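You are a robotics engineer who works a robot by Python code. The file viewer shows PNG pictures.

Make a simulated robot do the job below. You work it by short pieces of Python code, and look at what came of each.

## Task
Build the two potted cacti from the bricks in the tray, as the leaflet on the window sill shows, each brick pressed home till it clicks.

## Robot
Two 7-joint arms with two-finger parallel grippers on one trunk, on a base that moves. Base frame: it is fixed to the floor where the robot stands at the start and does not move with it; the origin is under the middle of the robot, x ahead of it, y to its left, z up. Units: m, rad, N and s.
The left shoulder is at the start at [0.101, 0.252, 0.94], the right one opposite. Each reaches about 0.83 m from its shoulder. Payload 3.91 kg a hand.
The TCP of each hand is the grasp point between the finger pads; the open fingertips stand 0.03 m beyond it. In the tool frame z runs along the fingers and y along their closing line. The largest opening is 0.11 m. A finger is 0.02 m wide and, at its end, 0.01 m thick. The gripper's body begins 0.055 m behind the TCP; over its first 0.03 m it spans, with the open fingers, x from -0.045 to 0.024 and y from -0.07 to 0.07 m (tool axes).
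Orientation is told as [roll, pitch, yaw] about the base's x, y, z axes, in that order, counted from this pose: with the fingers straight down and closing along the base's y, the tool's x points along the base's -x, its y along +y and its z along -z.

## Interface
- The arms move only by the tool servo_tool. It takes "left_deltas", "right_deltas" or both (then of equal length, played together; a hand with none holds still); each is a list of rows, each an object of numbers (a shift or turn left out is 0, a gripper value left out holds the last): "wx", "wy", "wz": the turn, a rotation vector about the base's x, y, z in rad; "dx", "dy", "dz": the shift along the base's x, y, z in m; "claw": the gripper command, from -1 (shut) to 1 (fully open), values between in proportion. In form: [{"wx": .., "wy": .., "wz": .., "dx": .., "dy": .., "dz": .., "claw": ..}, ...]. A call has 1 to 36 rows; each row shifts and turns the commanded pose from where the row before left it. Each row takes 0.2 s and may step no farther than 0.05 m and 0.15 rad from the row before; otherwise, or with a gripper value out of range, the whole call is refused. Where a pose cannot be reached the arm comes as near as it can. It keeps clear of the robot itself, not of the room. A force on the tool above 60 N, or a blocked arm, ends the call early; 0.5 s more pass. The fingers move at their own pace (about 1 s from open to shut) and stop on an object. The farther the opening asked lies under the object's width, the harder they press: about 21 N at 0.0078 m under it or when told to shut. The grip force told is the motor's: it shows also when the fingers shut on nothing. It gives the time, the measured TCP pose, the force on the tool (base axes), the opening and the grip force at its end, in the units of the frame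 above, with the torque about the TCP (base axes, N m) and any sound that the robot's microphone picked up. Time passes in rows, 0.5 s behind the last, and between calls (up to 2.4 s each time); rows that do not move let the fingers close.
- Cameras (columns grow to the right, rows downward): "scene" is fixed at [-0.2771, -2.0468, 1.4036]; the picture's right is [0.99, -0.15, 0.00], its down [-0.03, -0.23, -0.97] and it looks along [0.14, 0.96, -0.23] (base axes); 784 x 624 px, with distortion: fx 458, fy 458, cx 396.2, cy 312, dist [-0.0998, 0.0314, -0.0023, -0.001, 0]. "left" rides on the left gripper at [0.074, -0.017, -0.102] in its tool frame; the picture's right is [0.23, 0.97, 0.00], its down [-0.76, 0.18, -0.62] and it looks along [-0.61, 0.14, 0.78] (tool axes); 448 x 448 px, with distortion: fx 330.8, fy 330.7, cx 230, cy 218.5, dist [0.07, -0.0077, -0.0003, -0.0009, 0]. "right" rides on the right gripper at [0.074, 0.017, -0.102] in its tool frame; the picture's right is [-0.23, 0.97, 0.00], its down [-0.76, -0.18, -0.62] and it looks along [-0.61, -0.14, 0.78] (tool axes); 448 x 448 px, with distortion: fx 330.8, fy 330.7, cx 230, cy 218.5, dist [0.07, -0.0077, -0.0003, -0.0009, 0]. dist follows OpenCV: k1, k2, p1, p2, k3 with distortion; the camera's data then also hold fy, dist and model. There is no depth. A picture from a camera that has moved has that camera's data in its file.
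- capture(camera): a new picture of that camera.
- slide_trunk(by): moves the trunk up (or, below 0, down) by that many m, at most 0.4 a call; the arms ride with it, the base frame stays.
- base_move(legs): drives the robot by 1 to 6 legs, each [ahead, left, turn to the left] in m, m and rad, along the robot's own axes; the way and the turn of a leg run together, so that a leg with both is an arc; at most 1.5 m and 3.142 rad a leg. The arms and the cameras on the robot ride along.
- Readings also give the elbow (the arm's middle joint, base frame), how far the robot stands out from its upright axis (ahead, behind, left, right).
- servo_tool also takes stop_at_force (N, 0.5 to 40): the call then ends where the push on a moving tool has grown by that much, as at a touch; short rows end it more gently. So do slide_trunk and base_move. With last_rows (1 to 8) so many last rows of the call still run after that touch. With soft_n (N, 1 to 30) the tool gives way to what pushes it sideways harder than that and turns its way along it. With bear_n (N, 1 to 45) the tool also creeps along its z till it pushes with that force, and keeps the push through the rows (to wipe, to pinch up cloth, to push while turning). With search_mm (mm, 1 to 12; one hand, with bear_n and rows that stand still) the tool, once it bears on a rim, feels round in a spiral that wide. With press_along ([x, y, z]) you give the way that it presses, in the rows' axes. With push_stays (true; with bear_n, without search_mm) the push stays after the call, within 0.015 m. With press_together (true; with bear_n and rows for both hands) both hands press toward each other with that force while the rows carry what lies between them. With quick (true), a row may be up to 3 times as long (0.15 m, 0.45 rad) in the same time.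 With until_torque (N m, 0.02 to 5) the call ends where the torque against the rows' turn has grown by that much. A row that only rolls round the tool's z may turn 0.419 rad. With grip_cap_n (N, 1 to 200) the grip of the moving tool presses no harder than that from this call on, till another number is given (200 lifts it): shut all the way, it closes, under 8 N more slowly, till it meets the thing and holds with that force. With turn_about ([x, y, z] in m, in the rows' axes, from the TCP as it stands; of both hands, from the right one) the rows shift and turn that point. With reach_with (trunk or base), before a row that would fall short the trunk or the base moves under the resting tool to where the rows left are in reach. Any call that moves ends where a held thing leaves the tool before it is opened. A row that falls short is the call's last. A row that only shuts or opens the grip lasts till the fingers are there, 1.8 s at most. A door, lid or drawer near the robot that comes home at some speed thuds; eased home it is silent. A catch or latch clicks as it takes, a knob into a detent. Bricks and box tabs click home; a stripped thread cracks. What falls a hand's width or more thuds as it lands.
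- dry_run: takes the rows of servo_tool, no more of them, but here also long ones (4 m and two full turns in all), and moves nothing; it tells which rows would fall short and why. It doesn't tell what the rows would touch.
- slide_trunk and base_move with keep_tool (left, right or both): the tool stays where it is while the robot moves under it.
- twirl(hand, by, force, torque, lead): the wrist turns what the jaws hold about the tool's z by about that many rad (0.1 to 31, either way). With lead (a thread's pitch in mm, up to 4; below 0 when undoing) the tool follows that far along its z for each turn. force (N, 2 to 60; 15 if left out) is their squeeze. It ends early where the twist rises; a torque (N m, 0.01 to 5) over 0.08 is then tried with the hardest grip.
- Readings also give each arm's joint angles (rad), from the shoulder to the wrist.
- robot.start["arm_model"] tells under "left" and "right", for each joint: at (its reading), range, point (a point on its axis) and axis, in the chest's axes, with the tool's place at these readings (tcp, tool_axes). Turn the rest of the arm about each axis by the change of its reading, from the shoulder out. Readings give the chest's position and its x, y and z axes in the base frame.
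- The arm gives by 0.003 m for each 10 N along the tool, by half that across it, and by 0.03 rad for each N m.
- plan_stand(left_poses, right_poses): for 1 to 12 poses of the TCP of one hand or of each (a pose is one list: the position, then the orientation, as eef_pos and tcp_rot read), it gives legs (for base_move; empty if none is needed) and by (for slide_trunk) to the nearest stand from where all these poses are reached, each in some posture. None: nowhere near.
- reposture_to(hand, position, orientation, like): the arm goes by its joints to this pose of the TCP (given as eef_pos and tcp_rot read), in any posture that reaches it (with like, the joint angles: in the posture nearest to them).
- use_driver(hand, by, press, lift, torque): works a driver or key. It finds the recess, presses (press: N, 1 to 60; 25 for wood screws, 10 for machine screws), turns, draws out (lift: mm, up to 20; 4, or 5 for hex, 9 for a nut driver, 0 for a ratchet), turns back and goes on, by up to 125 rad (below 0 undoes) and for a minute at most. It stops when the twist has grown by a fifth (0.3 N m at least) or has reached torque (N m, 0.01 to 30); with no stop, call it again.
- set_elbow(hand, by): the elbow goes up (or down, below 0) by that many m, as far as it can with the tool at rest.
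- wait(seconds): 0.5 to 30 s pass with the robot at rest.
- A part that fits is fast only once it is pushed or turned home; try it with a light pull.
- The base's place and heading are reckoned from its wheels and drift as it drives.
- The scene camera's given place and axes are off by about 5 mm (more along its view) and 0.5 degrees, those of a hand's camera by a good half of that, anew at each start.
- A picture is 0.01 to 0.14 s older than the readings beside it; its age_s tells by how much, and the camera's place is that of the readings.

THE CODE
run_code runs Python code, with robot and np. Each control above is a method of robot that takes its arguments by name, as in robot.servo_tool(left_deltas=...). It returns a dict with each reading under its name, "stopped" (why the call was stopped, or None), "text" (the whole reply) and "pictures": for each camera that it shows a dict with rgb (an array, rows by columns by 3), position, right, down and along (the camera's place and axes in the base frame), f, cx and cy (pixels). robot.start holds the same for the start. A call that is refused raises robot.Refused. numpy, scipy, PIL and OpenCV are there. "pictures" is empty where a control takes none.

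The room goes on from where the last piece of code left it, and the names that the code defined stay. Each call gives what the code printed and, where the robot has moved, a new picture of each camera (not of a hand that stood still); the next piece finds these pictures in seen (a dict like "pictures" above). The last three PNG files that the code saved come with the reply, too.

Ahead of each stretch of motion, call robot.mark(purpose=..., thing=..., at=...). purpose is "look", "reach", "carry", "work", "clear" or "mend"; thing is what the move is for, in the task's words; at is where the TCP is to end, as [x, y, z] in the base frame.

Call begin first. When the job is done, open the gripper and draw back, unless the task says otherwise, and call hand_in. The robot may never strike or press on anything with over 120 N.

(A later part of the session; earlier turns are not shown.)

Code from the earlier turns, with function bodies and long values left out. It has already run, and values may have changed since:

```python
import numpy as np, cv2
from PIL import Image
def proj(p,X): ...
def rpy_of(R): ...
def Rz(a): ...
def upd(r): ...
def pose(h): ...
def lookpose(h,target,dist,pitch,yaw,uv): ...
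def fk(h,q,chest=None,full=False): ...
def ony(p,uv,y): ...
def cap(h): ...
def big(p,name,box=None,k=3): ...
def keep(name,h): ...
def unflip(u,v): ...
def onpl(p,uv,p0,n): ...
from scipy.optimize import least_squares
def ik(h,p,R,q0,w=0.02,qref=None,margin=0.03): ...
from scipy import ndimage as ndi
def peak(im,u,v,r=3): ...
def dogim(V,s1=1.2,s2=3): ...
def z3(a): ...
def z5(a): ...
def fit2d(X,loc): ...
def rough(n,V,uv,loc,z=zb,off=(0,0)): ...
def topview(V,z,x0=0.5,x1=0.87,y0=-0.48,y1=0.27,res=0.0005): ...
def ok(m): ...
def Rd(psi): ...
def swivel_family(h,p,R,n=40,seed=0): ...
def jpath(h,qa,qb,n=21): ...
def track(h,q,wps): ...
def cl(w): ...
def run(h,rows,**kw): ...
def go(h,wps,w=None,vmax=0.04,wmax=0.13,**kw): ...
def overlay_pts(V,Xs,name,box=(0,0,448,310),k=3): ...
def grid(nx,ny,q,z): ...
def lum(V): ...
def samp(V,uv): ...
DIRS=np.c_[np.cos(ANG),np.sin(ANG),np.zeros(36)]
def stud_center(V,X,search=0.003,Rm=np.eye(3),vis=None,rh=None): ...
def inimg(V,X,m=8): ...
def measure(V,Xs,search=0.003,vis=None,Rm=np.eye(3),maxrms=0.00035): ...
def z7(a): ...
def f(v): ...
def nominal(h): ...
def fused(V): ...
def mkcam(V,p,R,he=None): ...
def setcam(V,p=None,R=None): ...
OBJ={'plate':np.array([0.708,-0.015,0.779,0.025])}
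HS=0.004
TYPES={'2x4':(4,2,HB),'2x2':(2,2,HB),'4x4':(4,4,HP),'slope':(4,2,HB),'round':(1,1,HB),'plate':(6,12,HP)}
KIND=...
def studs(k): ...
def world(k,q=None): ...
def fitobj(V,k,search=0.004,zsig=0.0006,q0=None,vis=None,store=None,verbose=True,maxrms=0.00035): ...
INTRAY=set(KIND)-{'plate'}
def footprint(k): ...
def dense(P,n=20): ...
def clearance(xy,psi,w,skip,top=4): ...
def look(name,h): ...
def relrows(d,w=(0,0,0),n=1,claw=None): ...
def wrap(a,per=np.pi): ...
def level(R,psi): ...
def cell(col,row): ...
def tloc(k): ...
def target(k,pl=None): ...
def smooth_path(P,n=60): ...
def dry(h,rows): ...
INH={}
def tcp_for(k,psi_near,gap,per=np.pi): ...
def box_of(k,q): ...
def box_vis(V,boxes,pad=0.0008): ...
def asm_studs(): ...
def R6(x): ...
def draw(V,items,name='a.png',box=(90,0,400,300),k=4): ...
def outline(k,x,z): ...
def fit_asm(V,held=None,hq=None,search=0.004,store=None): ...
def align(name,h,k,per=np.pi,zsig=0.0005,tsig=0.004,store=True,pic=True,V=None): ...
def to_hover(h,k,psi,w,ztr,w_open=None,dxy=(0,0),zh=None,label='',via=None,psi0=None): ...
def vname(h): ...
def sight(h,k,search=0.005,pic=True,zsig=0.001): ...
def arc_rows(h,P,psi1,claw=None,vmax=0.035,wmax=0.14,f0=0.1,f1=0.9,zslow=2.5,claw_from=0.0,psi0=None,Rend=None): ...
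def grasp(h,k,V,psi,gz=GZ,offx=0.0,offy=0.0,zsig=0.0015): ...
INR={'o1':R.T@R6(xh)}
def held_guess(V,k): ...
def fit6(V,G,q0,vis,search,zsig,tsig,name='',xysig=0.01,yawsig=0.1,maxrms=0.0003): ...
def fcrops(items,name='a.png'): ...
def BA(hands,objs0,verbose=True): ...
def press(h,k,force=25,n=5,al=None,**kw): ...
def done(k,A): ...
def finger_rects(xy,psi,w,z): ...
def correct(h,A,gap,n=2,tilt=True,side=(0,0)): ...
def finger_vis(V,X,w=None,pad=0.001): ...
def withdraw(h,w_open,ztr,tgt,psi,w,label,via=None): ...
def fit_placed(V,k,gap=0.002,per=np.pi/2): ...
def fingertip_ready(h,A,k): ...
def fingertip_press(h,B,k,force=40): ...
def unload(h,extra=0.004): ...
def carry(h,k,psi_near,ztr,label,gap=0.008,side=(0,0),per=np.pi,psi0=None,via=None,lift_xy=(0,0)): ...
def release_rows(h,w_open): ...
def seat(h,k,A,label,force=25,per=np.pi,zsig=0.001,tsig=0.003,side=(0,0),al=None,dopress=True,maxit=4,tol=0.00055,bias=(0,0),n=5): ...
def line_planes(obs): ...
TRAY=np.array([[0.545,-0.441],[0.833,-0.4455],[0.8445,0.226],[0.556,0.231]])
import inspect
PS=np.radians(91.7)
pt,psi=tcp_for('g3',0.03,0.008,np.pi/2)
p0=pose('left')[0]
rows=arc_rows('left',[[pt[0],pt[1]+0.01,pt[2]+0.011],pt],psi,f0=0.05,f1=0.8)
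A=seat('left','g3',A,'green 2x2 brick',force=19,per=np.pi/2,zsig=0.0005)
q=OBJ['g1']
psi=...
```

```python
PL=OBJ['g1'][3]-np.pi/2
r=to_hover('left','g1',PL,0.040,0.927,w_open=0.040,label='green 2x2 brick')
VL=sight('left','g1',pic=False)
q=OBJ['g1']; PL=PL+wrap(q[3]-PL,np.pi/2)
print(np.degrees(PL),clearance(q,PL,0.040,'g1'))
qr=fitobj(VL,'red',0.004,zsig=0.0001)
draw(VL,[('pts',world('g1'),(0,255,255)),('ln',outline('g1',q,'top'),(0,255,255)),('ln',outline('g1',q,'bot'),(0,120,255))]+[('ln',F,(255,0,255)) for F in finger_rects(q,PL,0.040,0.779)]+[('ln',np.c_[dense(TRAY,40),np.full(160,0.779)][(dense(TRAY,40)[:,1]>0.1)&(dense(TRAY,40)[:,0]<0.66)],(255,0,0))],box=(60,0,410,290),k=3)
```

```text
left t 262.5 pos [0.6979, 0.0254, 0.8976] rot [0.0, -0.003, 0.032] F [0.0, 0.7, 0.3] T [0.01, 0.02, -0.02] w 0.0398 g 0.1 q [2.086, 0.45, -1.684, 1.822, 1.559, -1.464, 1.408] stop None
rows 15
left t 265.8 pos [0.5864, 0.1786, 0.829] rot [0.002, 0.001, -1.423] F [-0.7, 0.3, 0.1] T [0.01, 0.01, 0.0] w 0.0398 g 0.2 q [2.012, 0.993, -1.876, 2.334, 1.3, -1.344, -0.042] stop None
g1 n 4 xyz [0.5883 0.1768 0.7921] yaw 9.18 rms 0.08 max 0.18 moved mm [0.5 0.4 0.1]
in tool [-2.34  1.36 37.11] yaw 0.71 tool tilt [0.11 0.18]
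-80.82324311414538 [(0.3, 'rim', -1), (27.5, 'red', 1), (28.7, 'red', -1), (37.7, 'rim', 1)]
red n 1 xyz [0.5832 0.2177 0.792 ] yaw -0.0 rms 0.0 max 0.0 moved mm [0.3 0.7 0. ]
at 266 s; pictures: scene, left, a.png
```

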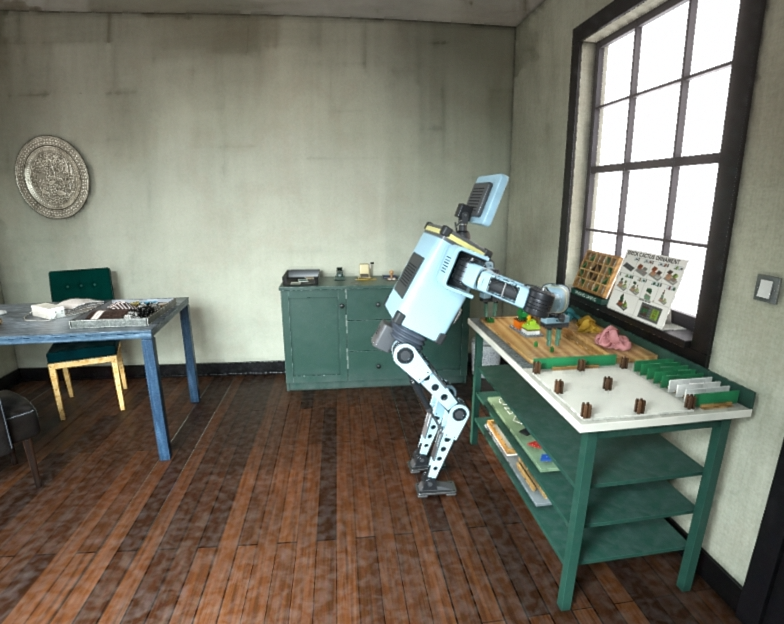

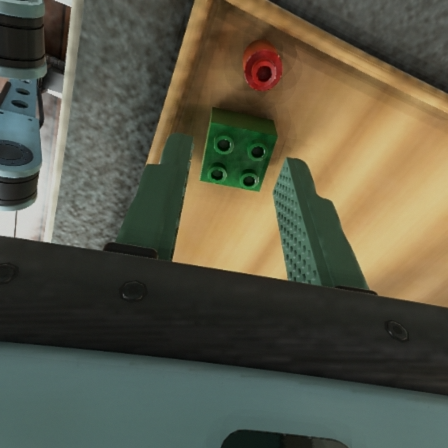

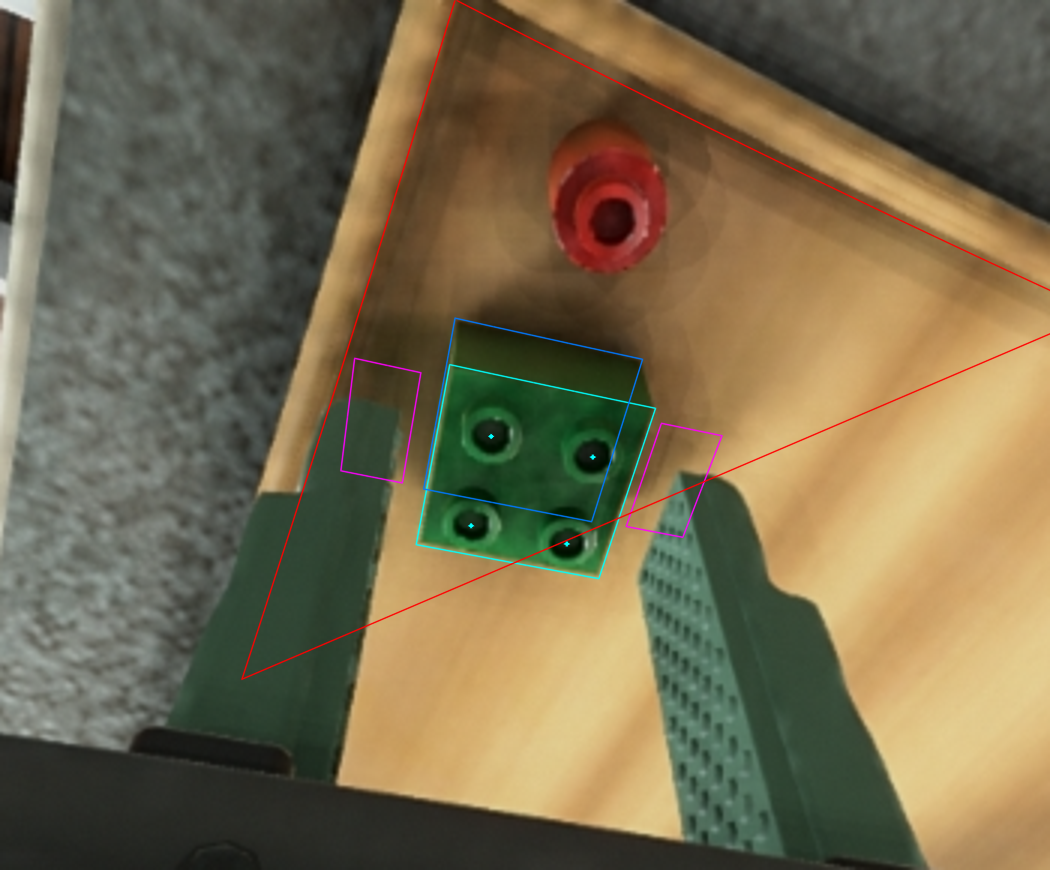

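```python
OBJ['red']=qr
robot.mark(purpose='reach',thing='green 2x2 brick',at=[float(q[0]),float(q[1]),float(q[2]+0.0175)])
V=grasp('left','g1',VL,PL,gz=0.0175,offx=0.0)
if V is not None:
    draw(V,[('pts',world('g1'),(0,255,255)),('ln',outline('g1',OBJ['g1'],'top'),(0,255,255)),('ln',outline('g1',OBJ['g1'],'bot'),(0,120,255))],box=(60,0,410,290),k=3)
    p0=pose('left')[0]; pt,psi=tcp_for('g1',np.radians(-88),0.008,np.pi/2); print(pt,np.degrees(psi))
    W=[0.655,0.235,0.935]
    rows=arc_rows('left',[[p0[0]+0.002,p0[1],0.875],W],psi,f0=0.4,f1=1.0,vmax=0.04)
    assert dry('left',rows)
    robot.mark(purpose='carry',thing='green 2x2 brick, held ready beside the tall cactus',at=W)
    r=run('left',rows)
```

```text
step [  1.7  -2.  -19.6] [-0.19  0.09  0.71]
left t 267.0 pos [0.5892, 0.1744, 0.8095] rot [0.001, 0.003, -1.406] F [-0.3, 0.1, -0.1] T [0.0, -0.01, -0.01] w 0.0398 g 0.0 q [1.967, 0.967, -1.888, 2.299, 1.253, -1.318, -0.021] stop None
left t 267.5 pos [0.5892, 0.1744, 0.8096] rot [-0.001, 0.003, -1.406] F [0.0, 0.5, 0.8] T [-0.01, 0.01, -0.03] w 0.0307 g 20.7 q [1.967, 0.967, -1.888, 2.299, 1.255, -1.318, -0.021] stop None
g1 n 4 xyz [0.589  0.177  0.7917] yaw 9.06 rms 0.17 max 0.31 moved mm [-0.4  1.9 -0.3]
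in hand [ 1.94 -0.12 17.79] -0.33
[0.7008 0.0236 0.9266] -88.06631993901695
left t 270.0 pos [0.6545, 0.2351, 0.9343] rot [0.0, -0.003, -1.536] F [0.0, -0.3, 0.2] T [0.02, 0.03, 0.02] w 0.0307 g 21.1 q [2.183, 1.1, -1.703, 2.136, 1.606, -1.517, -0.499] stop None
at 270 s; pictures: scene, left, a.png
```

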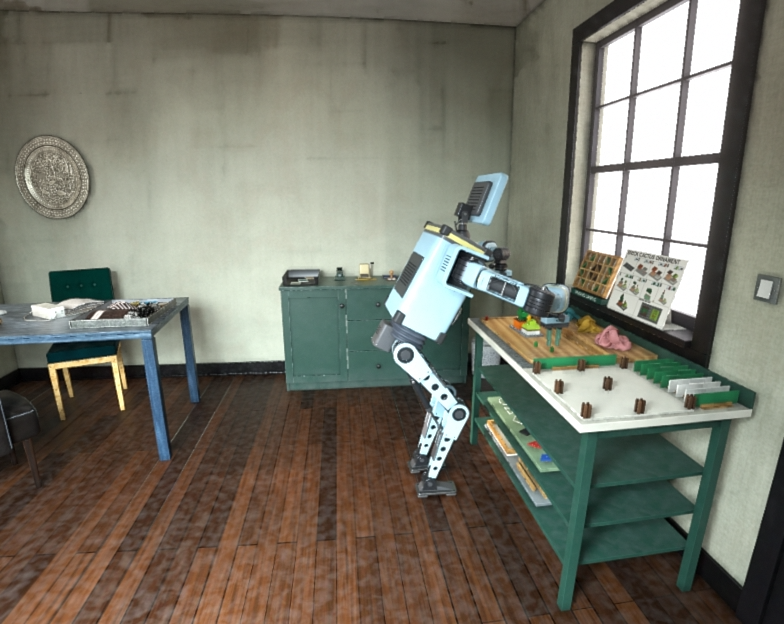

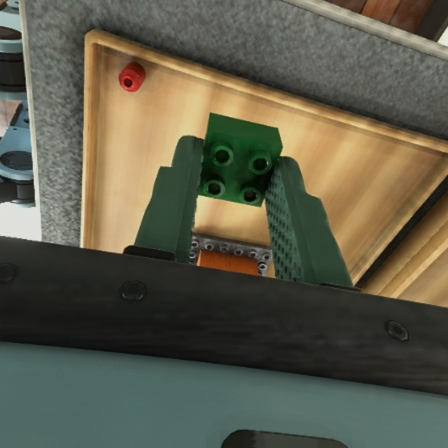

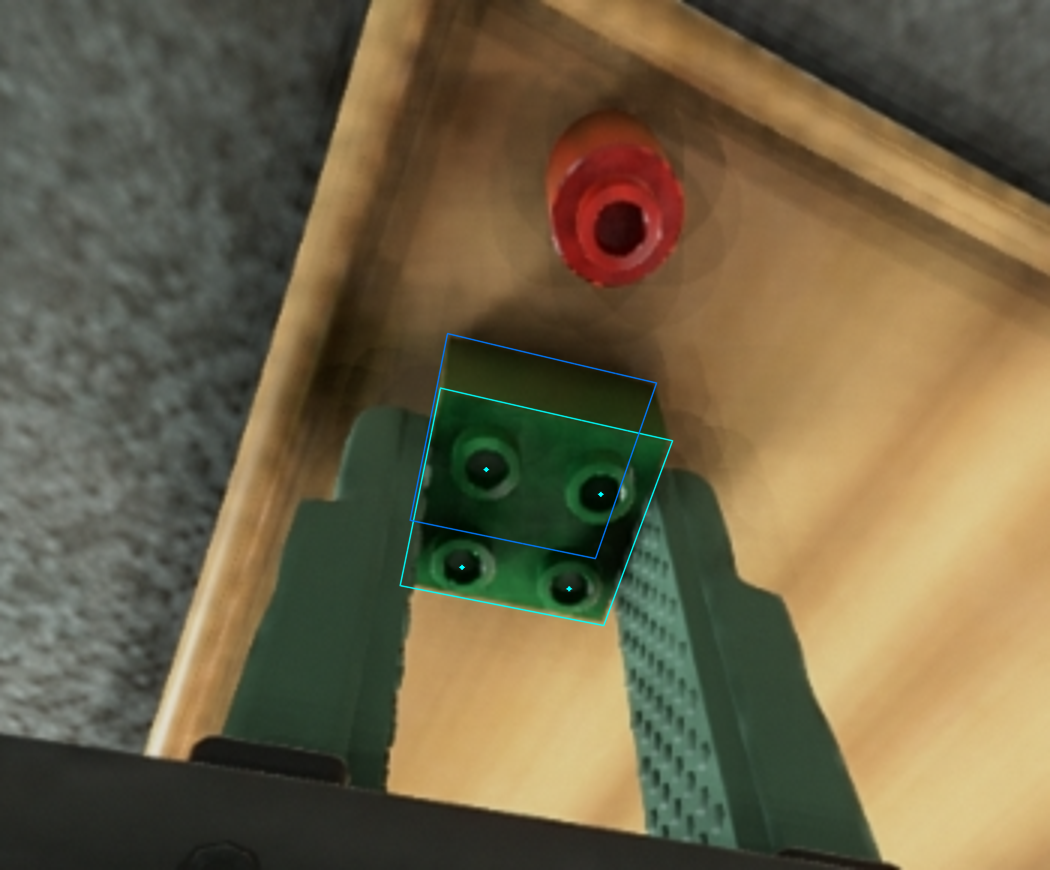

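```python
def grasp_round(h,k,V,psi,offx,gz=0.015):
    q=OBJ[k].copy()
    robot.mark(purpose='reach',thing={'red':'red'}.get(k,'green')+' round brick',at=[float(v) for v in q[:3]-Rd(psi)@[offx,0,gz]])
    V=grasp(h,k,V,psi,gz=gz,offx=offx,zsig=0.0001)
    if V is None: return None
    p,R=V['tcp']; q2=fitobj(V,k,0.003,zsig=0.00005,q0=np.r_[q[:2],0.7919,0.0])
    INH[k]=(R.T@(q2[:3]-p),0.0); OBJ[k]=q2; print('in hand',np.round(INH[k][0]*1e3,2))
    draw(V,[('pts',world(k),(0,255,255)),('ln',outline(k,q2,'top'),(0,255,255)),('ln',outline(k,q2,'bot'),(0,120,255))],box=(130,60,330,260),k=5)
    return V
VR=sight('right','c2',zsig=0.0001,pic=False)
V=grasp_round('right','c2',VR,PS,-0.0045)
```

```text
c2 n 1 xyz [ 0.6816 -0.3324  0.792 ] yaw 0.0 rms 0.0 max 0.0 moved mm [ 0.1 -0.4  0. ]
in tool [-3.09 -0.21 37.11] yaw -1.85 tool tilt [ 0.03 -0.14]
step [  0.2  -1.3 -22.1] [-0.14 -0.03 -0.15]
right t 271.4 pos [0.6807, -0.3371, 0.8067] rot [-0.001, -0.003, 1.604] F [-0.2, 0.8, 0.0] T [0.02, 0.03, -0.01] w 0.0286 g 0.1 q [1.641, 1.005, -1.433, 1.953, 1.281, -1.449, -0.658] stop None
right t 271.9 pos [0.6803, -0.336, 0.807] rot [-0.001, -0.003, 1.604] F [0.5, -0.3, 0.2] T [0.01, 0.0, -0.04] w 0.0143 g 20.8 q [1.639, 1.004, -1.433, 1.953, 1.281, -1.45, -0.658] stop None
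c2 not seen
Traceback (most recent call last):
  File "code109", line 12, in <module>
    V=grasp_round('right','c2',VR,PS,-0.0045)
  File "code109", line 5, in grasp_round
    V=grasp(h,k,V,psi,gz=gz,offx=offx,zsig=0.0001)
  File "code40", line 41, in grasp
    INH[k]=(R.T@(q2[:3]-p),q2[3]-rpy_of(R)[2]); INTRAY.discard(k); OBJ[k]=q2
                 ~~^^^^
TypeError: 'NoneType' object is not subscriptable
at 272 s; pictures: scene, right
```

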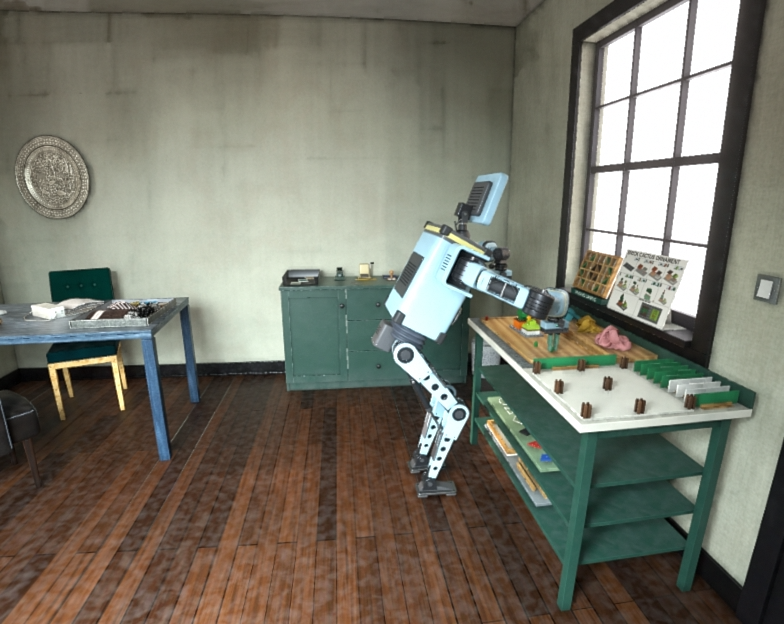

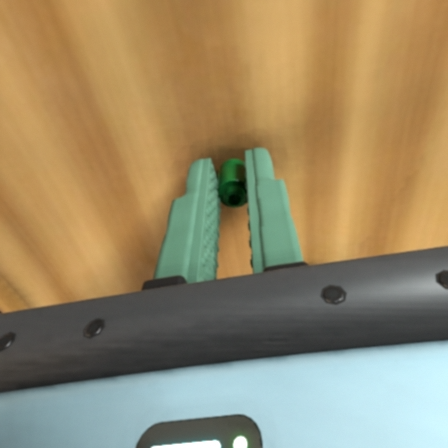

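```python
V=look(vname('right'),'right')
ims=[robot.capture(camera='right')['pictures']['right']['rgb'].astype(float) for i in range(8)]
av=np.mean(ims,0); print(np.std(ims,0)[170:210,220:245].mean())
cr=av[145:220,200:270]; cr=np.clip((cr/255)**0.5*300,0,255).astype(np.uint8)
Image.fromarray(cr).resize((70*14,75*14),Image.BICUBIC).save('a.png')
print(np.round(av[184:208,224:244,1]).astype(int))
```

```text
1.5184895470568147
[[66 62 58 57 55 54 52 49 44 40 35 30 26 22 18 15 13 10 11 12]
 [62 60 58 57 56 56 56 53 49 45 40 34 29 25 20 17 14 13 12 14]
 [61 60 58 58 58 61 63 61 57 53 48 41 35 31 25 21 18 15 14 14]
 [60 59 58 59 62 67 69 67 62 56 50 44 38 32 28 25 22 20 17 15]
 [58 56 55 58 63 69 71 69 64 58 50 44 38 32 28 27 26 25 23 19]
 [55 53 52 57 63 70 72 70 65 58 50 43 37 31 28 26 27 29 29 26]
 [52 49 50 57 64 69 71 69 63 55 47 40 34 29 27 25 26 29 32 33]
 [50 46 49 57 63 66 65 61 55 48 41 35 30 26 25 25 26 28 33 35]
 [48 45 49 55 59 58 55 52 47 41 35 31 28 24 23 23 25 27 32 37]
 [47 45 47 51 52 51 50 45 41 35 31 29 26 24 23 24 26 27 31 37]
 [46 46 48 48 48 47 42 36 30 26 24 24 25 22 22 25 27 29 31 37]
 [47 47 46 47 44 38 30 22 17 16 17 18 19 18 20 26 28 31 34 38]
 [47 47 47 45 38 27 18 13 11 11 13 15 15 15 16 20 27 31 35 39]
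 [46 46 47 45 36 21 13 11 10 10 11 14 14 14 14 18 24 32 36 39]
 [43 44 45 44 34 20 13 10  9 10 11 13 14 14 14 16 23 32 37 41]
 [41 42 44 41 31 19 14 11 10 10 11 12 13 13 14 17 24 33 39 43]
 [39 39 41 39 29 19 14 12 10 10  9 10 11 12 13 17 25 35 40 43]
 [34 36 38 36 27 19 15 12 10  8  7  8 10 11 15 21 30 39 43 42]
 [27 32 35 34 28 21 16 13 11  8  8  8 10 12 18 28 38 43 45 45]
 [26 27 32 34 32 26 20 15 12 10  9 10 11 16 25 37 43 45 47 50]
 [37 30 30 33 34 32 27 24 20 19 19 19 21 26 35 42 45 46 50 61]
 [51 44 39 37 37 37 36 35 34 36 37 37 37 40 45 48 51 56 66 78]
 [60 58 54 50 48 47 46 47 49 51 54 55 54 55 59 64 70 76 86 92]
 [63 64 63 60 61 60 60 60 62 63 67 70 72 74 79 84 89 93 97 98]]
at 272 s; pictures: a.png
```

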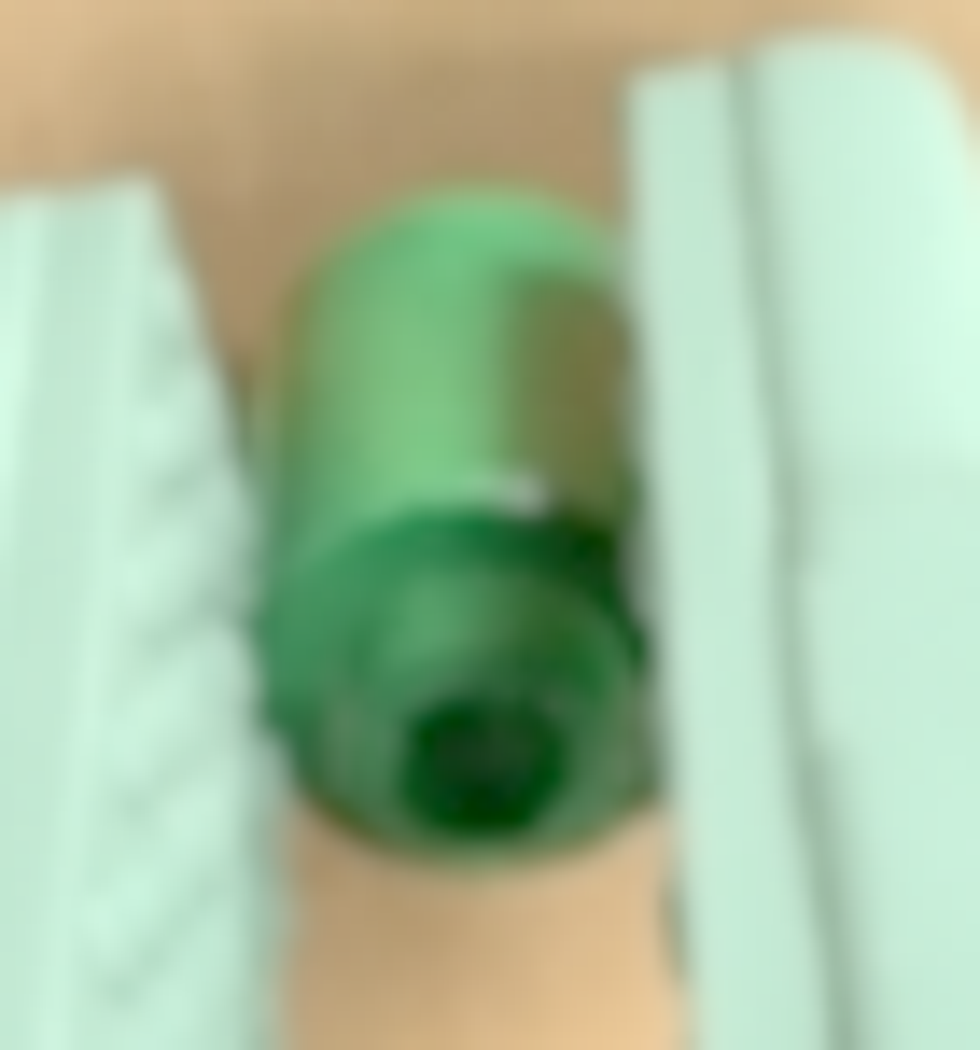

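```python
p,R=V['tcp']
for i in range(3):
    Vi=look(vname('right'),'right')
    X0=np.r_[0.6805,-0.3324,0.7919]
    o=least_squares(lambda x:proj(Vi,np.r_[x,0.7919])[0]-[234.2,199.0],X0[:2],x_scale=1e-3); X0=np.r_[o.x,0.7919]
    print(X0,np.round(R.T@(X0-p)*1e3,2),[stud_center(Vi,X0,s) for s in (0,0.001,0.003)])
```

```text
[ 0.68   -0.332   0.7919] [-4.24  0.25 14.38] [(array([234.0038, 199.3533]), np.float64(0.002851751156373438), np.float64(0.000235765704222399), np.int64(27), np.float64(1.8509862188023254)), (array([234.01  , 200.5748]), np.float64(0.003311511553397386), np.float64(0.00040207588828608233), np.int64(31), np.float64(1.9512689909372547)), (array([233.908 , 200.5807]), np.float64(0.0033267486813477686), np.float64(0.0003895673205829548), np.int64(30), np.float64(1.9580511003070553))]
[ 0.68   -0.332   0.7919] [-4.24  0.25 14.38] [(array([233.9046, 199.1568]), np.float64(0.002844874460700965), np.float64(0.0001355490846411343), np.int64(28), np.float64(1.7262331555663093)), (array([234.2941, 200.7668]), np.float64(0.0033712131087353945), np.float64(0.0004213029091588372), np.int64(32), np.float64(1.8843400458590818)), (array([234.1393, 200.7711]), np.float64(0.0033916448150082437), np.float64(0.00042137046296157745), np.int64(31), np.float64(1.8732585307378304))]
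[ 0.68   -0.332   0.7919] [-4.24  0.25 14.38] [(array([234.0192, 199.3692]), np.float64(0.0028246189446247136), np.float64(0.00021999177409669357), np.int64(28), np.float64(1.7177310856622512)), (array([234.144 , 200.5781]), np.float64(0.0032161512433151775), np.float64(0.0003830544579614236), np.int64(32), np.float64(1.772863535701077)), (array([234.2637, 200.8611]), np.float64(0.0033286746818896877), np.float64(0.00038616772510008347), np.int64(31), np.float64(1.7801187866069963))]
at 272 s; pictures: none, as the robot has not moved
```

```python
def darkV(V,X):
    W={k:v for k,v in V.items() if k in V and not str(k).lower().startswith(('lum','_l','l'))}
    u=proj(V,X)[0]; g=V['rgb'].astype(float).max(2)
    ring=ndi.map_coordinates(g,proj(V,X+DIRS*0.0038)[:,::-1].T,order=1); top=np.percentile(ring,60)*1.1
    t=np.log(np.minimum(g,top)+4); t=(t-np.log(4))/(np.log(top+4)-np.log(4))*250
    W['rgb']=np.repeat(t[:,:,None],3,2).astype(np.float32)
    return W
print([k for k in V])
for i in range(4):
    Vi=look(vname('right'),'right'); W=darkV(Vi,X0)
    print([stud_center(W,X0,s) for s in (0.001,0.003)])
```

```text
['position', 'right', 'down', 'along', 'f', 'cx', 'cy', 'fy', 'dist', 'model', 'age_s', 'rgb', 'hand', 'tcp', 'q', 'w', 'pos0', 'Rc0', 'fused']
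[(array([234.1806, 199.2998]), np.float64(0.0026519020729414014), np.float64(0.00013191093366303892), np.int64(36), np.float64(7.746065944786814)), (array([234.1806, 199.2998]), np.float64(0.0026519020729414014), np.float64(0.00013191093366303892), np.int64(36), np.float64(7.746065944786814))]
[(array([234.1601, 199.269 ]), np.float64(0.0026419959739324493), np.float64(0.0001293775329566376), np.int64(36), np.float64(7.9657865187622505)), (array([234.1601, 199.269 ]), np.float64(0.0026419959739324493), np.float64(0.0001293775329566376), np.int64(36), np.float64(7.9657865187622505))]
[(array([234.1926, 199.2587]), np.float64(0.0026564049356499137), np.float64(0.00011312429139231666), np.int64(36), np.float64(7.5280833001676655)), (array([234.1926, 199.2587]), np.float64(0.0026564049356499137), np.float64(0.00011312429139231666), np.int64(36), np.float64(7.5280833001676655))]
[(array([234.1665, 199.2062]), np.float64(0.002618292818526672), np.float64(0.00015527851537581295), np.int64(36), np.float64(7.872937517479222)), (array([234.1665, 199.2062]), np.float64(0.002618292818526672), np.float64(0.00015527851537581295), np.int64(36), np.float64(7.872937517479222))]
at 272 s; pictures: none, as the robot has not moved
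```

```python
def align(name,h,k,per=np.pi,zsig=0.0005,tsig=0.004,store=True,pic=True,V=None):
    V=look(name,h) if V is None else V
    g=held_guess(V,k)
    xh,obh=fit6(darkV(V,g[:3]) if KIND[k]=='round' else V,studs(k),g,lambda x:None,0.0015 if KIND[k]=='round' else 0.0025,zsig,tsig,k,yawsig=0.02)
    xa,oba=fit_asm(V,k,xh,store=name if store else None)
    t=tloc(k); Ra=R6(xa); T=xa[:3]+Ra@t[:3]
    hb=HS+TYPES[KIND[k]][2]
    d=Ra.T@((xh[:3]-R6(xh)@[0,0,hb])-(T-Ra@[0,0,hb]))
    dyaw=0 if KIND[k]=='round' else wrap(xh[3]-xa[3]-t[3],per)
    print('OFFSET mm',np.round(d*1e3,2),'yaw deg',round(np.degrees(dyaw),2),'tilt deg',np.round(np.degrees(xh[4:]-xa[4:]),2))
    p,R=V['tcp']; print('in tool',np.round(R.T@(xh[:3]-p)*1e3,2),'tool tilt',np.round(np.degrees(rpy_of(R)[:2]),2))
    if pic: draw(V,[('px',oba[1],(255,0,255)),('px',obh[1],(0,255,255)),('ln',outline(k,xh,'top'),(0,255,255)),('ln',outline(k,xh,'bot'),(0,120,255)),('ln',outline(k,np.r_[T,xa[3]+t[3],xa[4:]],'bot'),(255,255,0))])
    return dict(V=V,d=Rz(xa[3])@d,dyaw=dyaw,xh=xh,xa=xa)
def fit_round(h,k,X0):
    V=look(vname(h),h); p,R=V['tcp']
    q2=fitobj(darkV(V,X0),k,0.002,zsig=0.00005,q0=np.r_[X0[:2],0.7919,0.0])
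    INH[k]=(R.T@(q2[:3]-p),0.0); OBJ[k]=q2; INTRAY.discard(k); print('in hand',np.round(INH[k][0]*1e3,2))
    # the round stands upright on the tray: keep its attitude in the tool
    INR[k]=R.T@Rz(rpy_of(R)[2])
    draw(V,[('pts',world(k),(0,255,255)),('ln',outline(k,q2,'top'),(0,255,255)),('ln',outline(k,q2,'bot'),(0,120,255))],name='b.png',box=(180,130,290,230),k=8)
    return V
V=fit_round('right','c2',X0)
r=carry('right','c2',PS,0.918,'green round brick onto the right end of the green 2x4',gap=0.008,side=(0,-0.005),per=1e-6)
A=align(vname('right'),'right','c2',per=1e-6,zsig=0.0001,tsig=0.002,store=False)
```

```text
c2 n 1 xyz [ 0.6801 -0.3318  0.7919] yaw 0.0 rms 0.0 max 0.0 moved mm [0.1 0.2 0. ]
in hand [-4.4   0.14 14.38]
rows 19 to [ 0.6935 -0.0081  0.904 ] 91.7
right t 276.1 pos [0.6959, -0.0092, 0.9049] rot [-0.001, -0.003, 1.604] F [1.2, -0.2, 0.3] T [0.02, 0.02, -0.01] w 0.0143 g 21.3 q [1.878, 0.099, -1.417, 1.555, 1.379, -1.698, -0.178] stop None
c2 n 1 xyz [ 0.6959 -0.0047  0.8902] yaw 91.88 tilt [-0.03 -0.01] rms 0.0 max 0.0 d mm [0. 0. 0.]
Traceback (most recent call last):
  File "code113", line 25, in <module>
    A=align(vname('right'),'right','c2',per=1e-6,zsig=0.0001,tsig=0.002,store=False)
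  File "code113", line 6, in align
    xa,oba=fit_asm(V,k,xh,store=name if store else None)
           ~~~~~~~^^^^^^^^^^^^^^^^^^^^^^^^^^^^^^^^^^^^^^
  File "code31", line 61, in fit_asm
    x,ob=fit6(V,asm_studs(),OBJ['plate'],vis,search,0.0015,0.003,'asm')
                ~~~~~~~~~^^
  File "code31", line 25, in asm_studs
    return np.vstack(out)
           ~~~~~~~~~^^^^^
ValueError: all the input array dimensions except for the concatenation axis must match exactly, but along dimension 1, the array at index 0 has size 1 and the array at index 1 has size 3
at 276 s; pictures: scene, right, b.png
```

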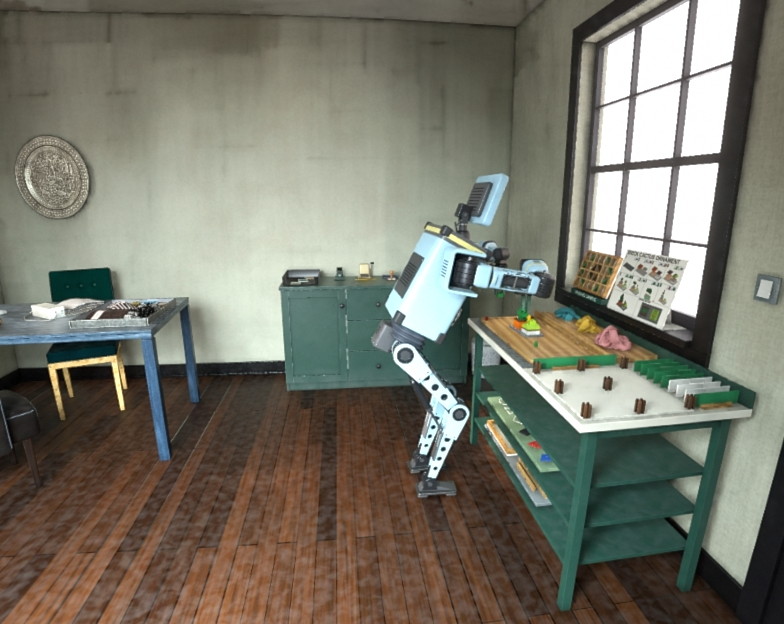

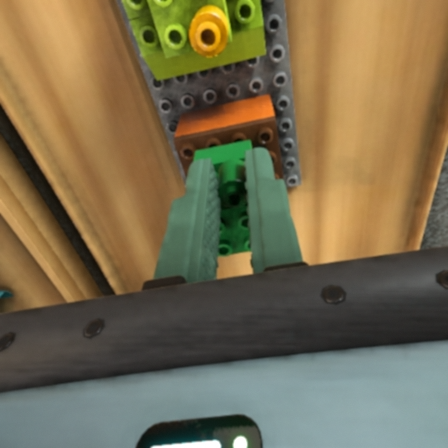

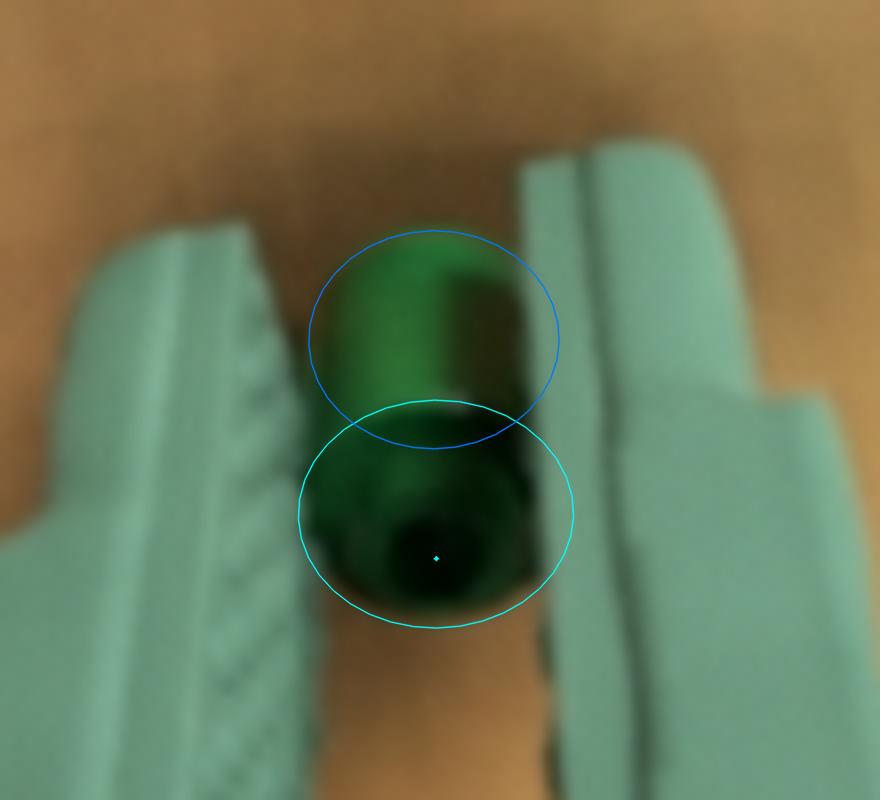

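```python
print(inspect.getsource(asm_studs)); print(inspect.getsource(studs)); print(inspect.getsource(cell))
import re
names=set()
for n,f in list(globals().items()):
    if inspect.isfunction(f):
        for nm in ('PL','PS','W','X0','av','cr','ims','Vi','qr','T','o','rows','pt','psi','q','q2','p0','R0'):
            def uses(c): return nm in c.co_names or any(uses(x) for x in c.co_consts if inspect.iscode(x))
            if uses(f.__code__): print(n,'uses global',nm)
```

```text
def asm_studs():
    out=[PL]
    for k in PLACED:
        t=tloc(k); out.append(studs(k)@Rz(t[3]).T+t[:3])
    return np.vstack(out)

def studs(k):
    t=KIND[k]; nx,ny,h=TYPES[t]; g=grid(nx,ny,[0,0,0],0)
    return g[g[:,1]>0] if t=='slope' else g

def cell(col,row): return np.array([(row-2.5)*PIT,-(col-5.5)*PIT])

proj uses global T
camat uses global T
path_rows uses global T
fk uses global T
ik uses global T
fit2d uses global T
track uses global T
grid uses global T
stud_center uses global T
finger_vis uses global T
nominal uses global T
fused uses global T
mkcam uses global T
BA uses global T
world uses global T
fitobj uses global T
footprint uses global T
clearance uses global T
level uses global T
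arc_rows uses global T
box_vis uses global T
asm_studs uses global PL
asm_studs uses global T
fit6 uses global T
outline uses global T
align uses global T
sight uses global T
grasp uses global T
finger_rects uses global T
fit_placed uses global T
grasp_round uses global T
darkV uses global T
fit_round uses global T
at 276 s; pictures: none, as the robot has not moved
```

```python
PL=np.array([np.r_[cell(c,r_),0.0] for r_ in range(6) for c in range(12)])
print(np.allclose(sorted(map(tuple,PL.round(5))),sorted(map(tuple,grid(6,12,[0,0,0],0).round(5)))))
A=align(vname('right'),'right','c2',per=1e-6,zsig=0.0001,tsig=0.002,store=False)
```

```text
True
c2 n 1 xyz [ 0.696  -0.0046  0.8902] yaw 91.88 tilt [-0.03 -0.01] rms 0.0 max 0.0 d mm [0.1 0.1 0. ]
asm n 20 xyz [ 0.7022 -0.0241  0.7803] yaw 1.72 tilt [-0.26 -0.12] rms 0.36 max 1.21 d mm [ 0.3 -1.6  1.1]
OFFSET mm [ 2.5  -4.75  7.51] yaw deg 0.0 tilt deg [0.22 0.12]
in tool [-4.46  0.02 14.38] tool tilt [-0.03 -0.14]
at 276 s; pictures: a.png
```

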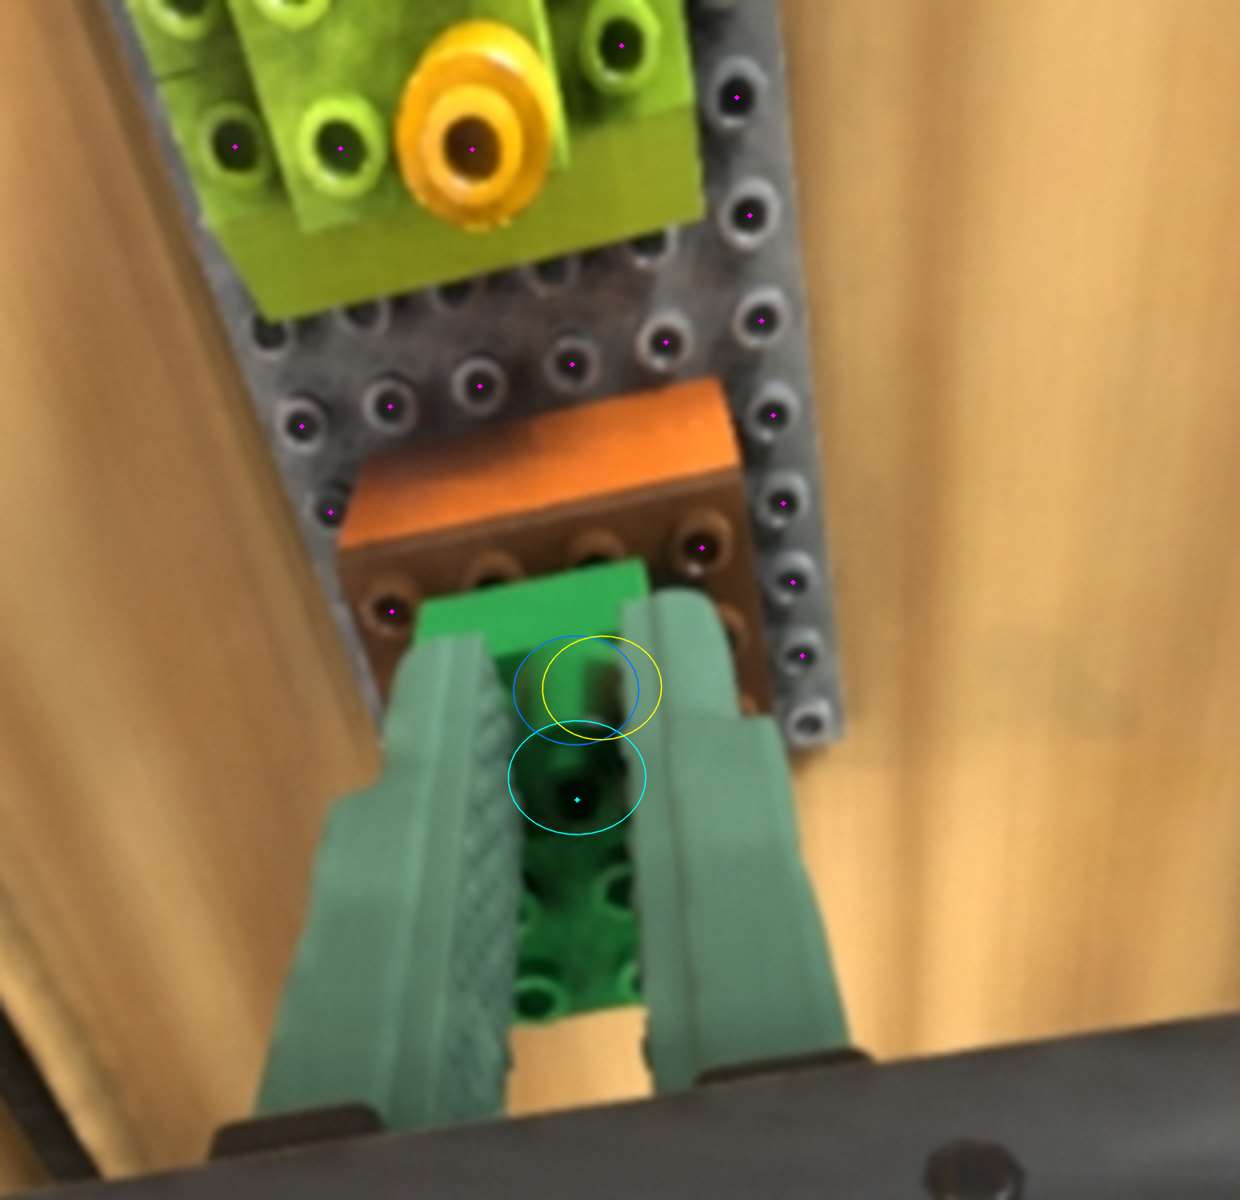

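```python
A=seat('right','c2',A,'green round brick',force=8,per=1e-6,zsig=0.0001,tsig=0.002,tol=0.0005,side=(0,-0.0006))
print(A.get('click'))
```

```text
step mm [-2.64  4.1  -3.41]
right t 277.3 pos [0.6928, -0.0041, 0.9011] rot [-0.001, -0.003, 1.604] F [0.8, -0.5, 0.0] T [0.05, -0.03, -0.01] w 0.0143 g 21.5 q [1.871, 0.091, -1.421, 1.559, 1.374, -1.696, -0.168] stop None
c2 n 1 xyz [0.6918 0.0007 0.8867] yaw 91.88 tilt [-0.05  0.04] rms 0.0 max 0.0 d mm [ 0.  -0.1 -0. ]
asm n 19 xyz [ 0.7021 -0.0225  0.7805] yaw 1.76 tilt [-0.24 -0.11] rms 0.39 max 0.89 d mm [0.2 0.  1.3]
OFFSET mm [-1.46 -0.89  3.91] yaw deg 0.0 tilt deg [0.19 0.15]
in tool [-4.31  0.12 14.38] tool tilt [ 0.02 -0.13]
step mm [ 1.22  0.79 -0.11]
right t 277.8 pos [0.6934, -0.0039, 0.8998] rot [-0.001, -0.003, 1.604] F [-0.1, -0.4, 1.3] T [0.06, 0.04, -0.02] w 0.0143 g 20.5 q [1.871, 0.089, -1.421, 1.553, 1.374, -1.695, -0.171] stop None
c2 n 1 xyz [0.6931 0.0004 0.8857] yaw 91.91 tilt [-0.01  0.03] rms 0.0 max 0.0 d mm [ 0.1 -0.  -0. ]
asm n 18 xyz [ 0.7024 -0.0229  0.7795] yaw 1.79 tilt [-0.18 -0.06] rms 0.31 max 0.94 d mm [ 0.4 -0.4  0.3]
OFFSET mm [-0.47 -0.68  3.87] yaw deg 0.0 tilt deg [0.17 0.1 ]
in tool [-4.37  0.05 14.38] tool tilt [ 0.01 -0.17]
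step mm [ 0.38  0.59 -0.07]
right t 278.2 pos [0.6926, -0.0039, 0.8995] rot [-0.001, -0.003, 1.604] F [0.7, -1.6, 2.4] T [0.0, -0.03, 0.0] w 0.0143 g 21.4 q [1.871, 0.087, -1.422, 1.55, 1.372, -1.695, -0.171] stop None
c2 n 1 xyz [ 0.6925 -0.      0.885 ] yaw 91.93 tilt [-0.05  0.  ] rms 0.0 max 0.0 d mm [ 0.1 -0.1 -0. ]
asm n 18 xyz [ 0.7016 -0.024   0.7788] yaw 1.81 tilt [-0.23 -0.09] rms 0.29 max 0.76 d mm [-0.3 -1.5 -0.4]
OFFSET mm [-0.24 -0.13  3.99] yaw deg 0.0 tilt deg [0.18 0.09]
in tool [-4.29  0.04 14.38] tool tilt [-0.01 -0.13]
right t 279.4 pos [0.6923, -0.0038, 0.8994] rot [-0.004, -0.001, 1.598] F [-0.2, -1.6, 5.9] T [0.0, -0.02, -0.01] w 0.0143 g 22.0 q [1.871, 0.087, -1.422, 1.553, 1.367, -1.695, -0.162] stop None
c2 n 1 xyz [0.6932 0.0006 0.8851] yaw 91.59 tilt [-0.09 -0.27] rms 0.0 max 0.0 d mm [0.1 0.  0. ]
asm n 18 xyz [ 0.7024 -0.0236  0.7788] yaw 1.79 tilt [-0.24 -0.05] rms 0.29 max 0.74 d mm [ 0.5 -1.1 -0.4]
OFFSET mm [-0.25  0.07  3.96] yaw deg 0.0 tilt deg [ 0.15 -0.22]
in tool [-4.42  0.03 14.38] tool tilt [-0.29 -0.08]
False
at 279 s; pictures: scene, right, a.png
```

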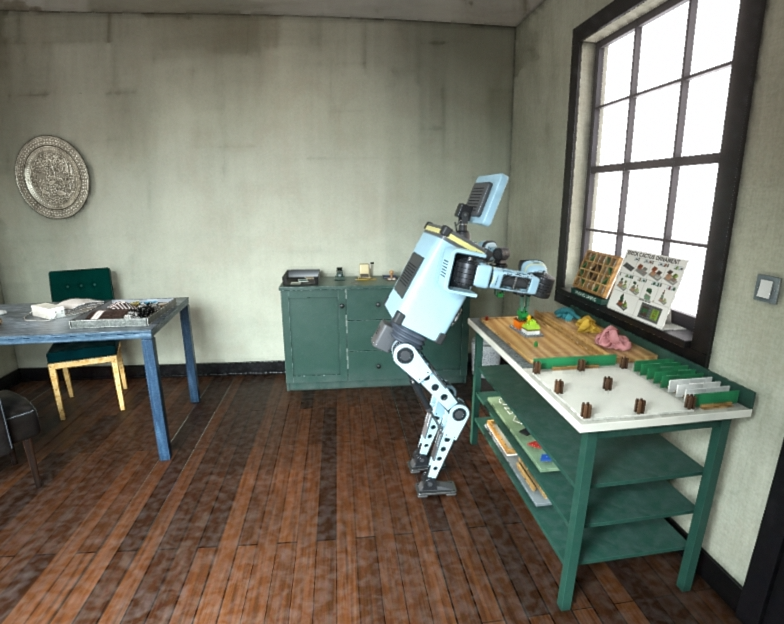

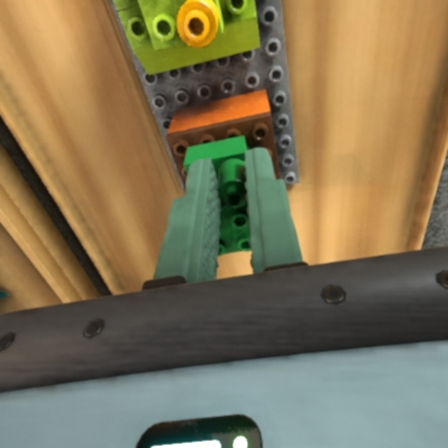

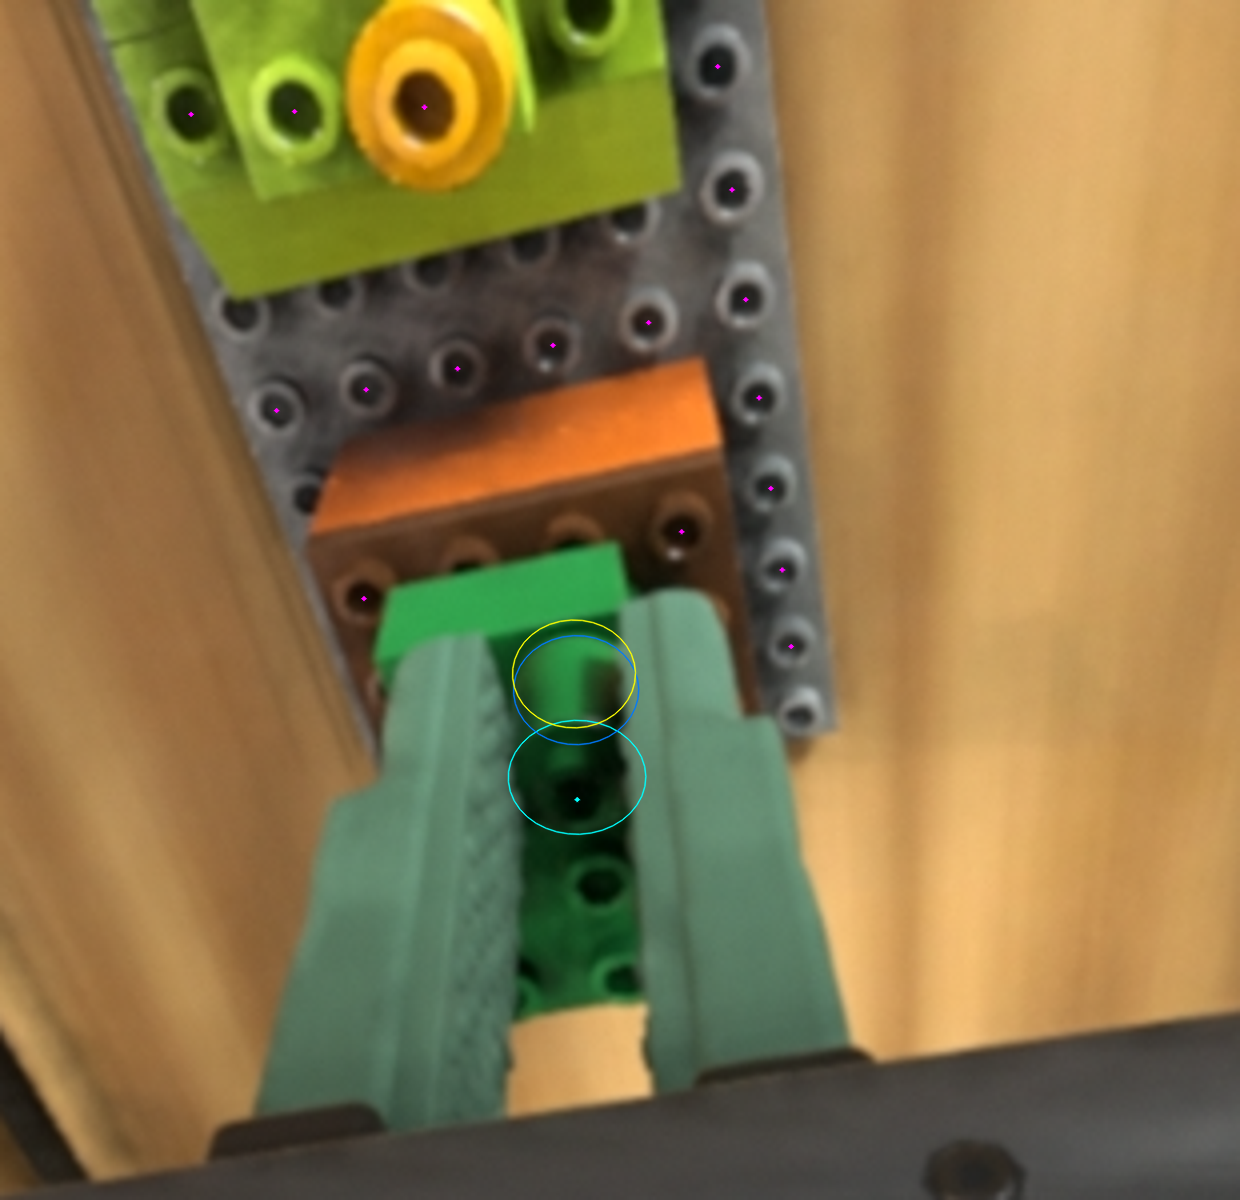

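```python
def look_avg(h,n=8):
    V=look(vname(h),h)
    V['rgb0']=V['rgb']; av_=np.mean([V['rgb'].astype(float)]+[cap(h)['rgb'].astype(float) for i in range(n-1)],0)
    V['rgb']=av_; V.pop('lum',None); return V
def bright(V,g=0.5):
    B=dict(V); B['rgb']=np.clip((V['rgb']/255.)**g*290,0,255).astype(np.uint8); return B
Va=look_avg('right')
A=align('x','right','c2',per=1e-6,zsig=0.0001,tsig=0.002,store=False,pic=False,V=Va)
xa=A['xa']; Ra=R6(xa)
def wstuds(k,xa): t=tloc(k); return (studs(k)@Rz(t[3]).T+t[:3])@R6(xa).T+xa[:3]
def wpose(k,xa): t=tloc(k); return np.r_[xa[:3]+R6(xa)@t[:3],xa[3]+t[3],xa[4:]]
for k in ('g3','g4','yel','lime'):
  for X in wstuds(k,xa):
    if not inimg(Va,X[None])[0]: continue
    m=stud_center(darkV(Va,X),X,0.0008,vis=lambda Q:finger_vis(Va,Q))
    print(k,np.round(X,4),np.round(proj(Va,X)[0],2),None if m is None else (np.round(m[0]-proj(Va,X)[0],2),round(m[1]*1e3,2),round(m[2]*1e3,2),m[3]))
draw(bright(Va),[('pts',wstuds('g3',xa),(255,0,255)),('ln',outline('g3',wpose('g3',xa),'top'),(255,0,255)),('ln',outline('g4',wpose('g4',xa),'top'),(255,255,0)),('ln',outline('g4',wpose('g4',xa),'bot'),(255,128,0)),('pts',A['xh'][None,:3],(0,255,255)),('ln',outline('c2',A['xh'],'top'),(0,255,255)),('ln',outline('c2',A['xh'],'bot'),(0,120,255))],box=(175,125,285,265),k=9)
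Image.fromarray(bright(Va)['rgb'][125:265,175:285]).resize((990,1260),Image.BICUBIC).save('b.png')
```

```text
c2 n 1 xyz [0.6932 0.0006 0.8851] yaw 91.59 tilt [-0.09 -0.27] rms 0.0 max 0.0 d mm [ 0.1 -0.  -0. ]
asm n 18 xyz [ 0.7024 -0.0236  0.7789] yaw 1.81 tilt [-0.24 -0.05] rms 0.29 max 0.74 d mm [ 0.5 -1.1 -0.3]
OFFSET mm [-0.26  0.01  3.95] yaw deg 0.0 tilt deg [ 0.15 -0.22]
in tool [-4.36  0.06 14.38] tool tilt [-0.29 -0.08]
g3 [0.6931 0.0166 0.8811] [240.31 221.09] (array([-0.61, -0.11]), np.float64(2.5), np.float64(0.07), np.int64(33))
g3 [0.6926 0.0326 0.881 ] [246.71 244.67] (array([-1.38,  0.08]), np.float64(2.16), np.float64(0.1), np.int64(21))
g3 [0.7091 0.0171 0.8811] [208.35 226.63] None
g3 [0.7085 0.0331 0.881 ] [216.48 249.58] None
g4 [0.7096 0.001  0.862 ] [202.14 178.51] None
g4 [0.6936 0.0005 0.8619] [233.04 172.48] None
g4 [0.7091 0.017  0.8619] [210.41 203.48] None
g4 [0.6931 0.0165 0.8619] [239.66 198.11] None
g4 [0.7086 0.033  0.8618] [217.78 225.79] None
g4 [0.6926 0.0325 0.8618] [245.57 220.99] None
g4 [0.7081 0.049  0.8618] [224.42 245.9 ] None
g4 [0.6921 0.0485 0.8617] [250.9  241.58] None
yel [ 0.6956 -0.0635  0.8622] [195.49  26.37] (array([ 0.31, -0.14]), np.float64(2.64), np.float64(0.07), np.int64(36))
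lime [ 0.6956 -0.0635  0.843 ] [199.37  17.56] None
lime [ 0.7116 -0.063   0.843 ] [163.01  27.27] (array([0.25, 0.04]), np.float64(2.55), np.float64(0.19), np.int64(36))
at 279 s; pictures: a.png, b.png
```

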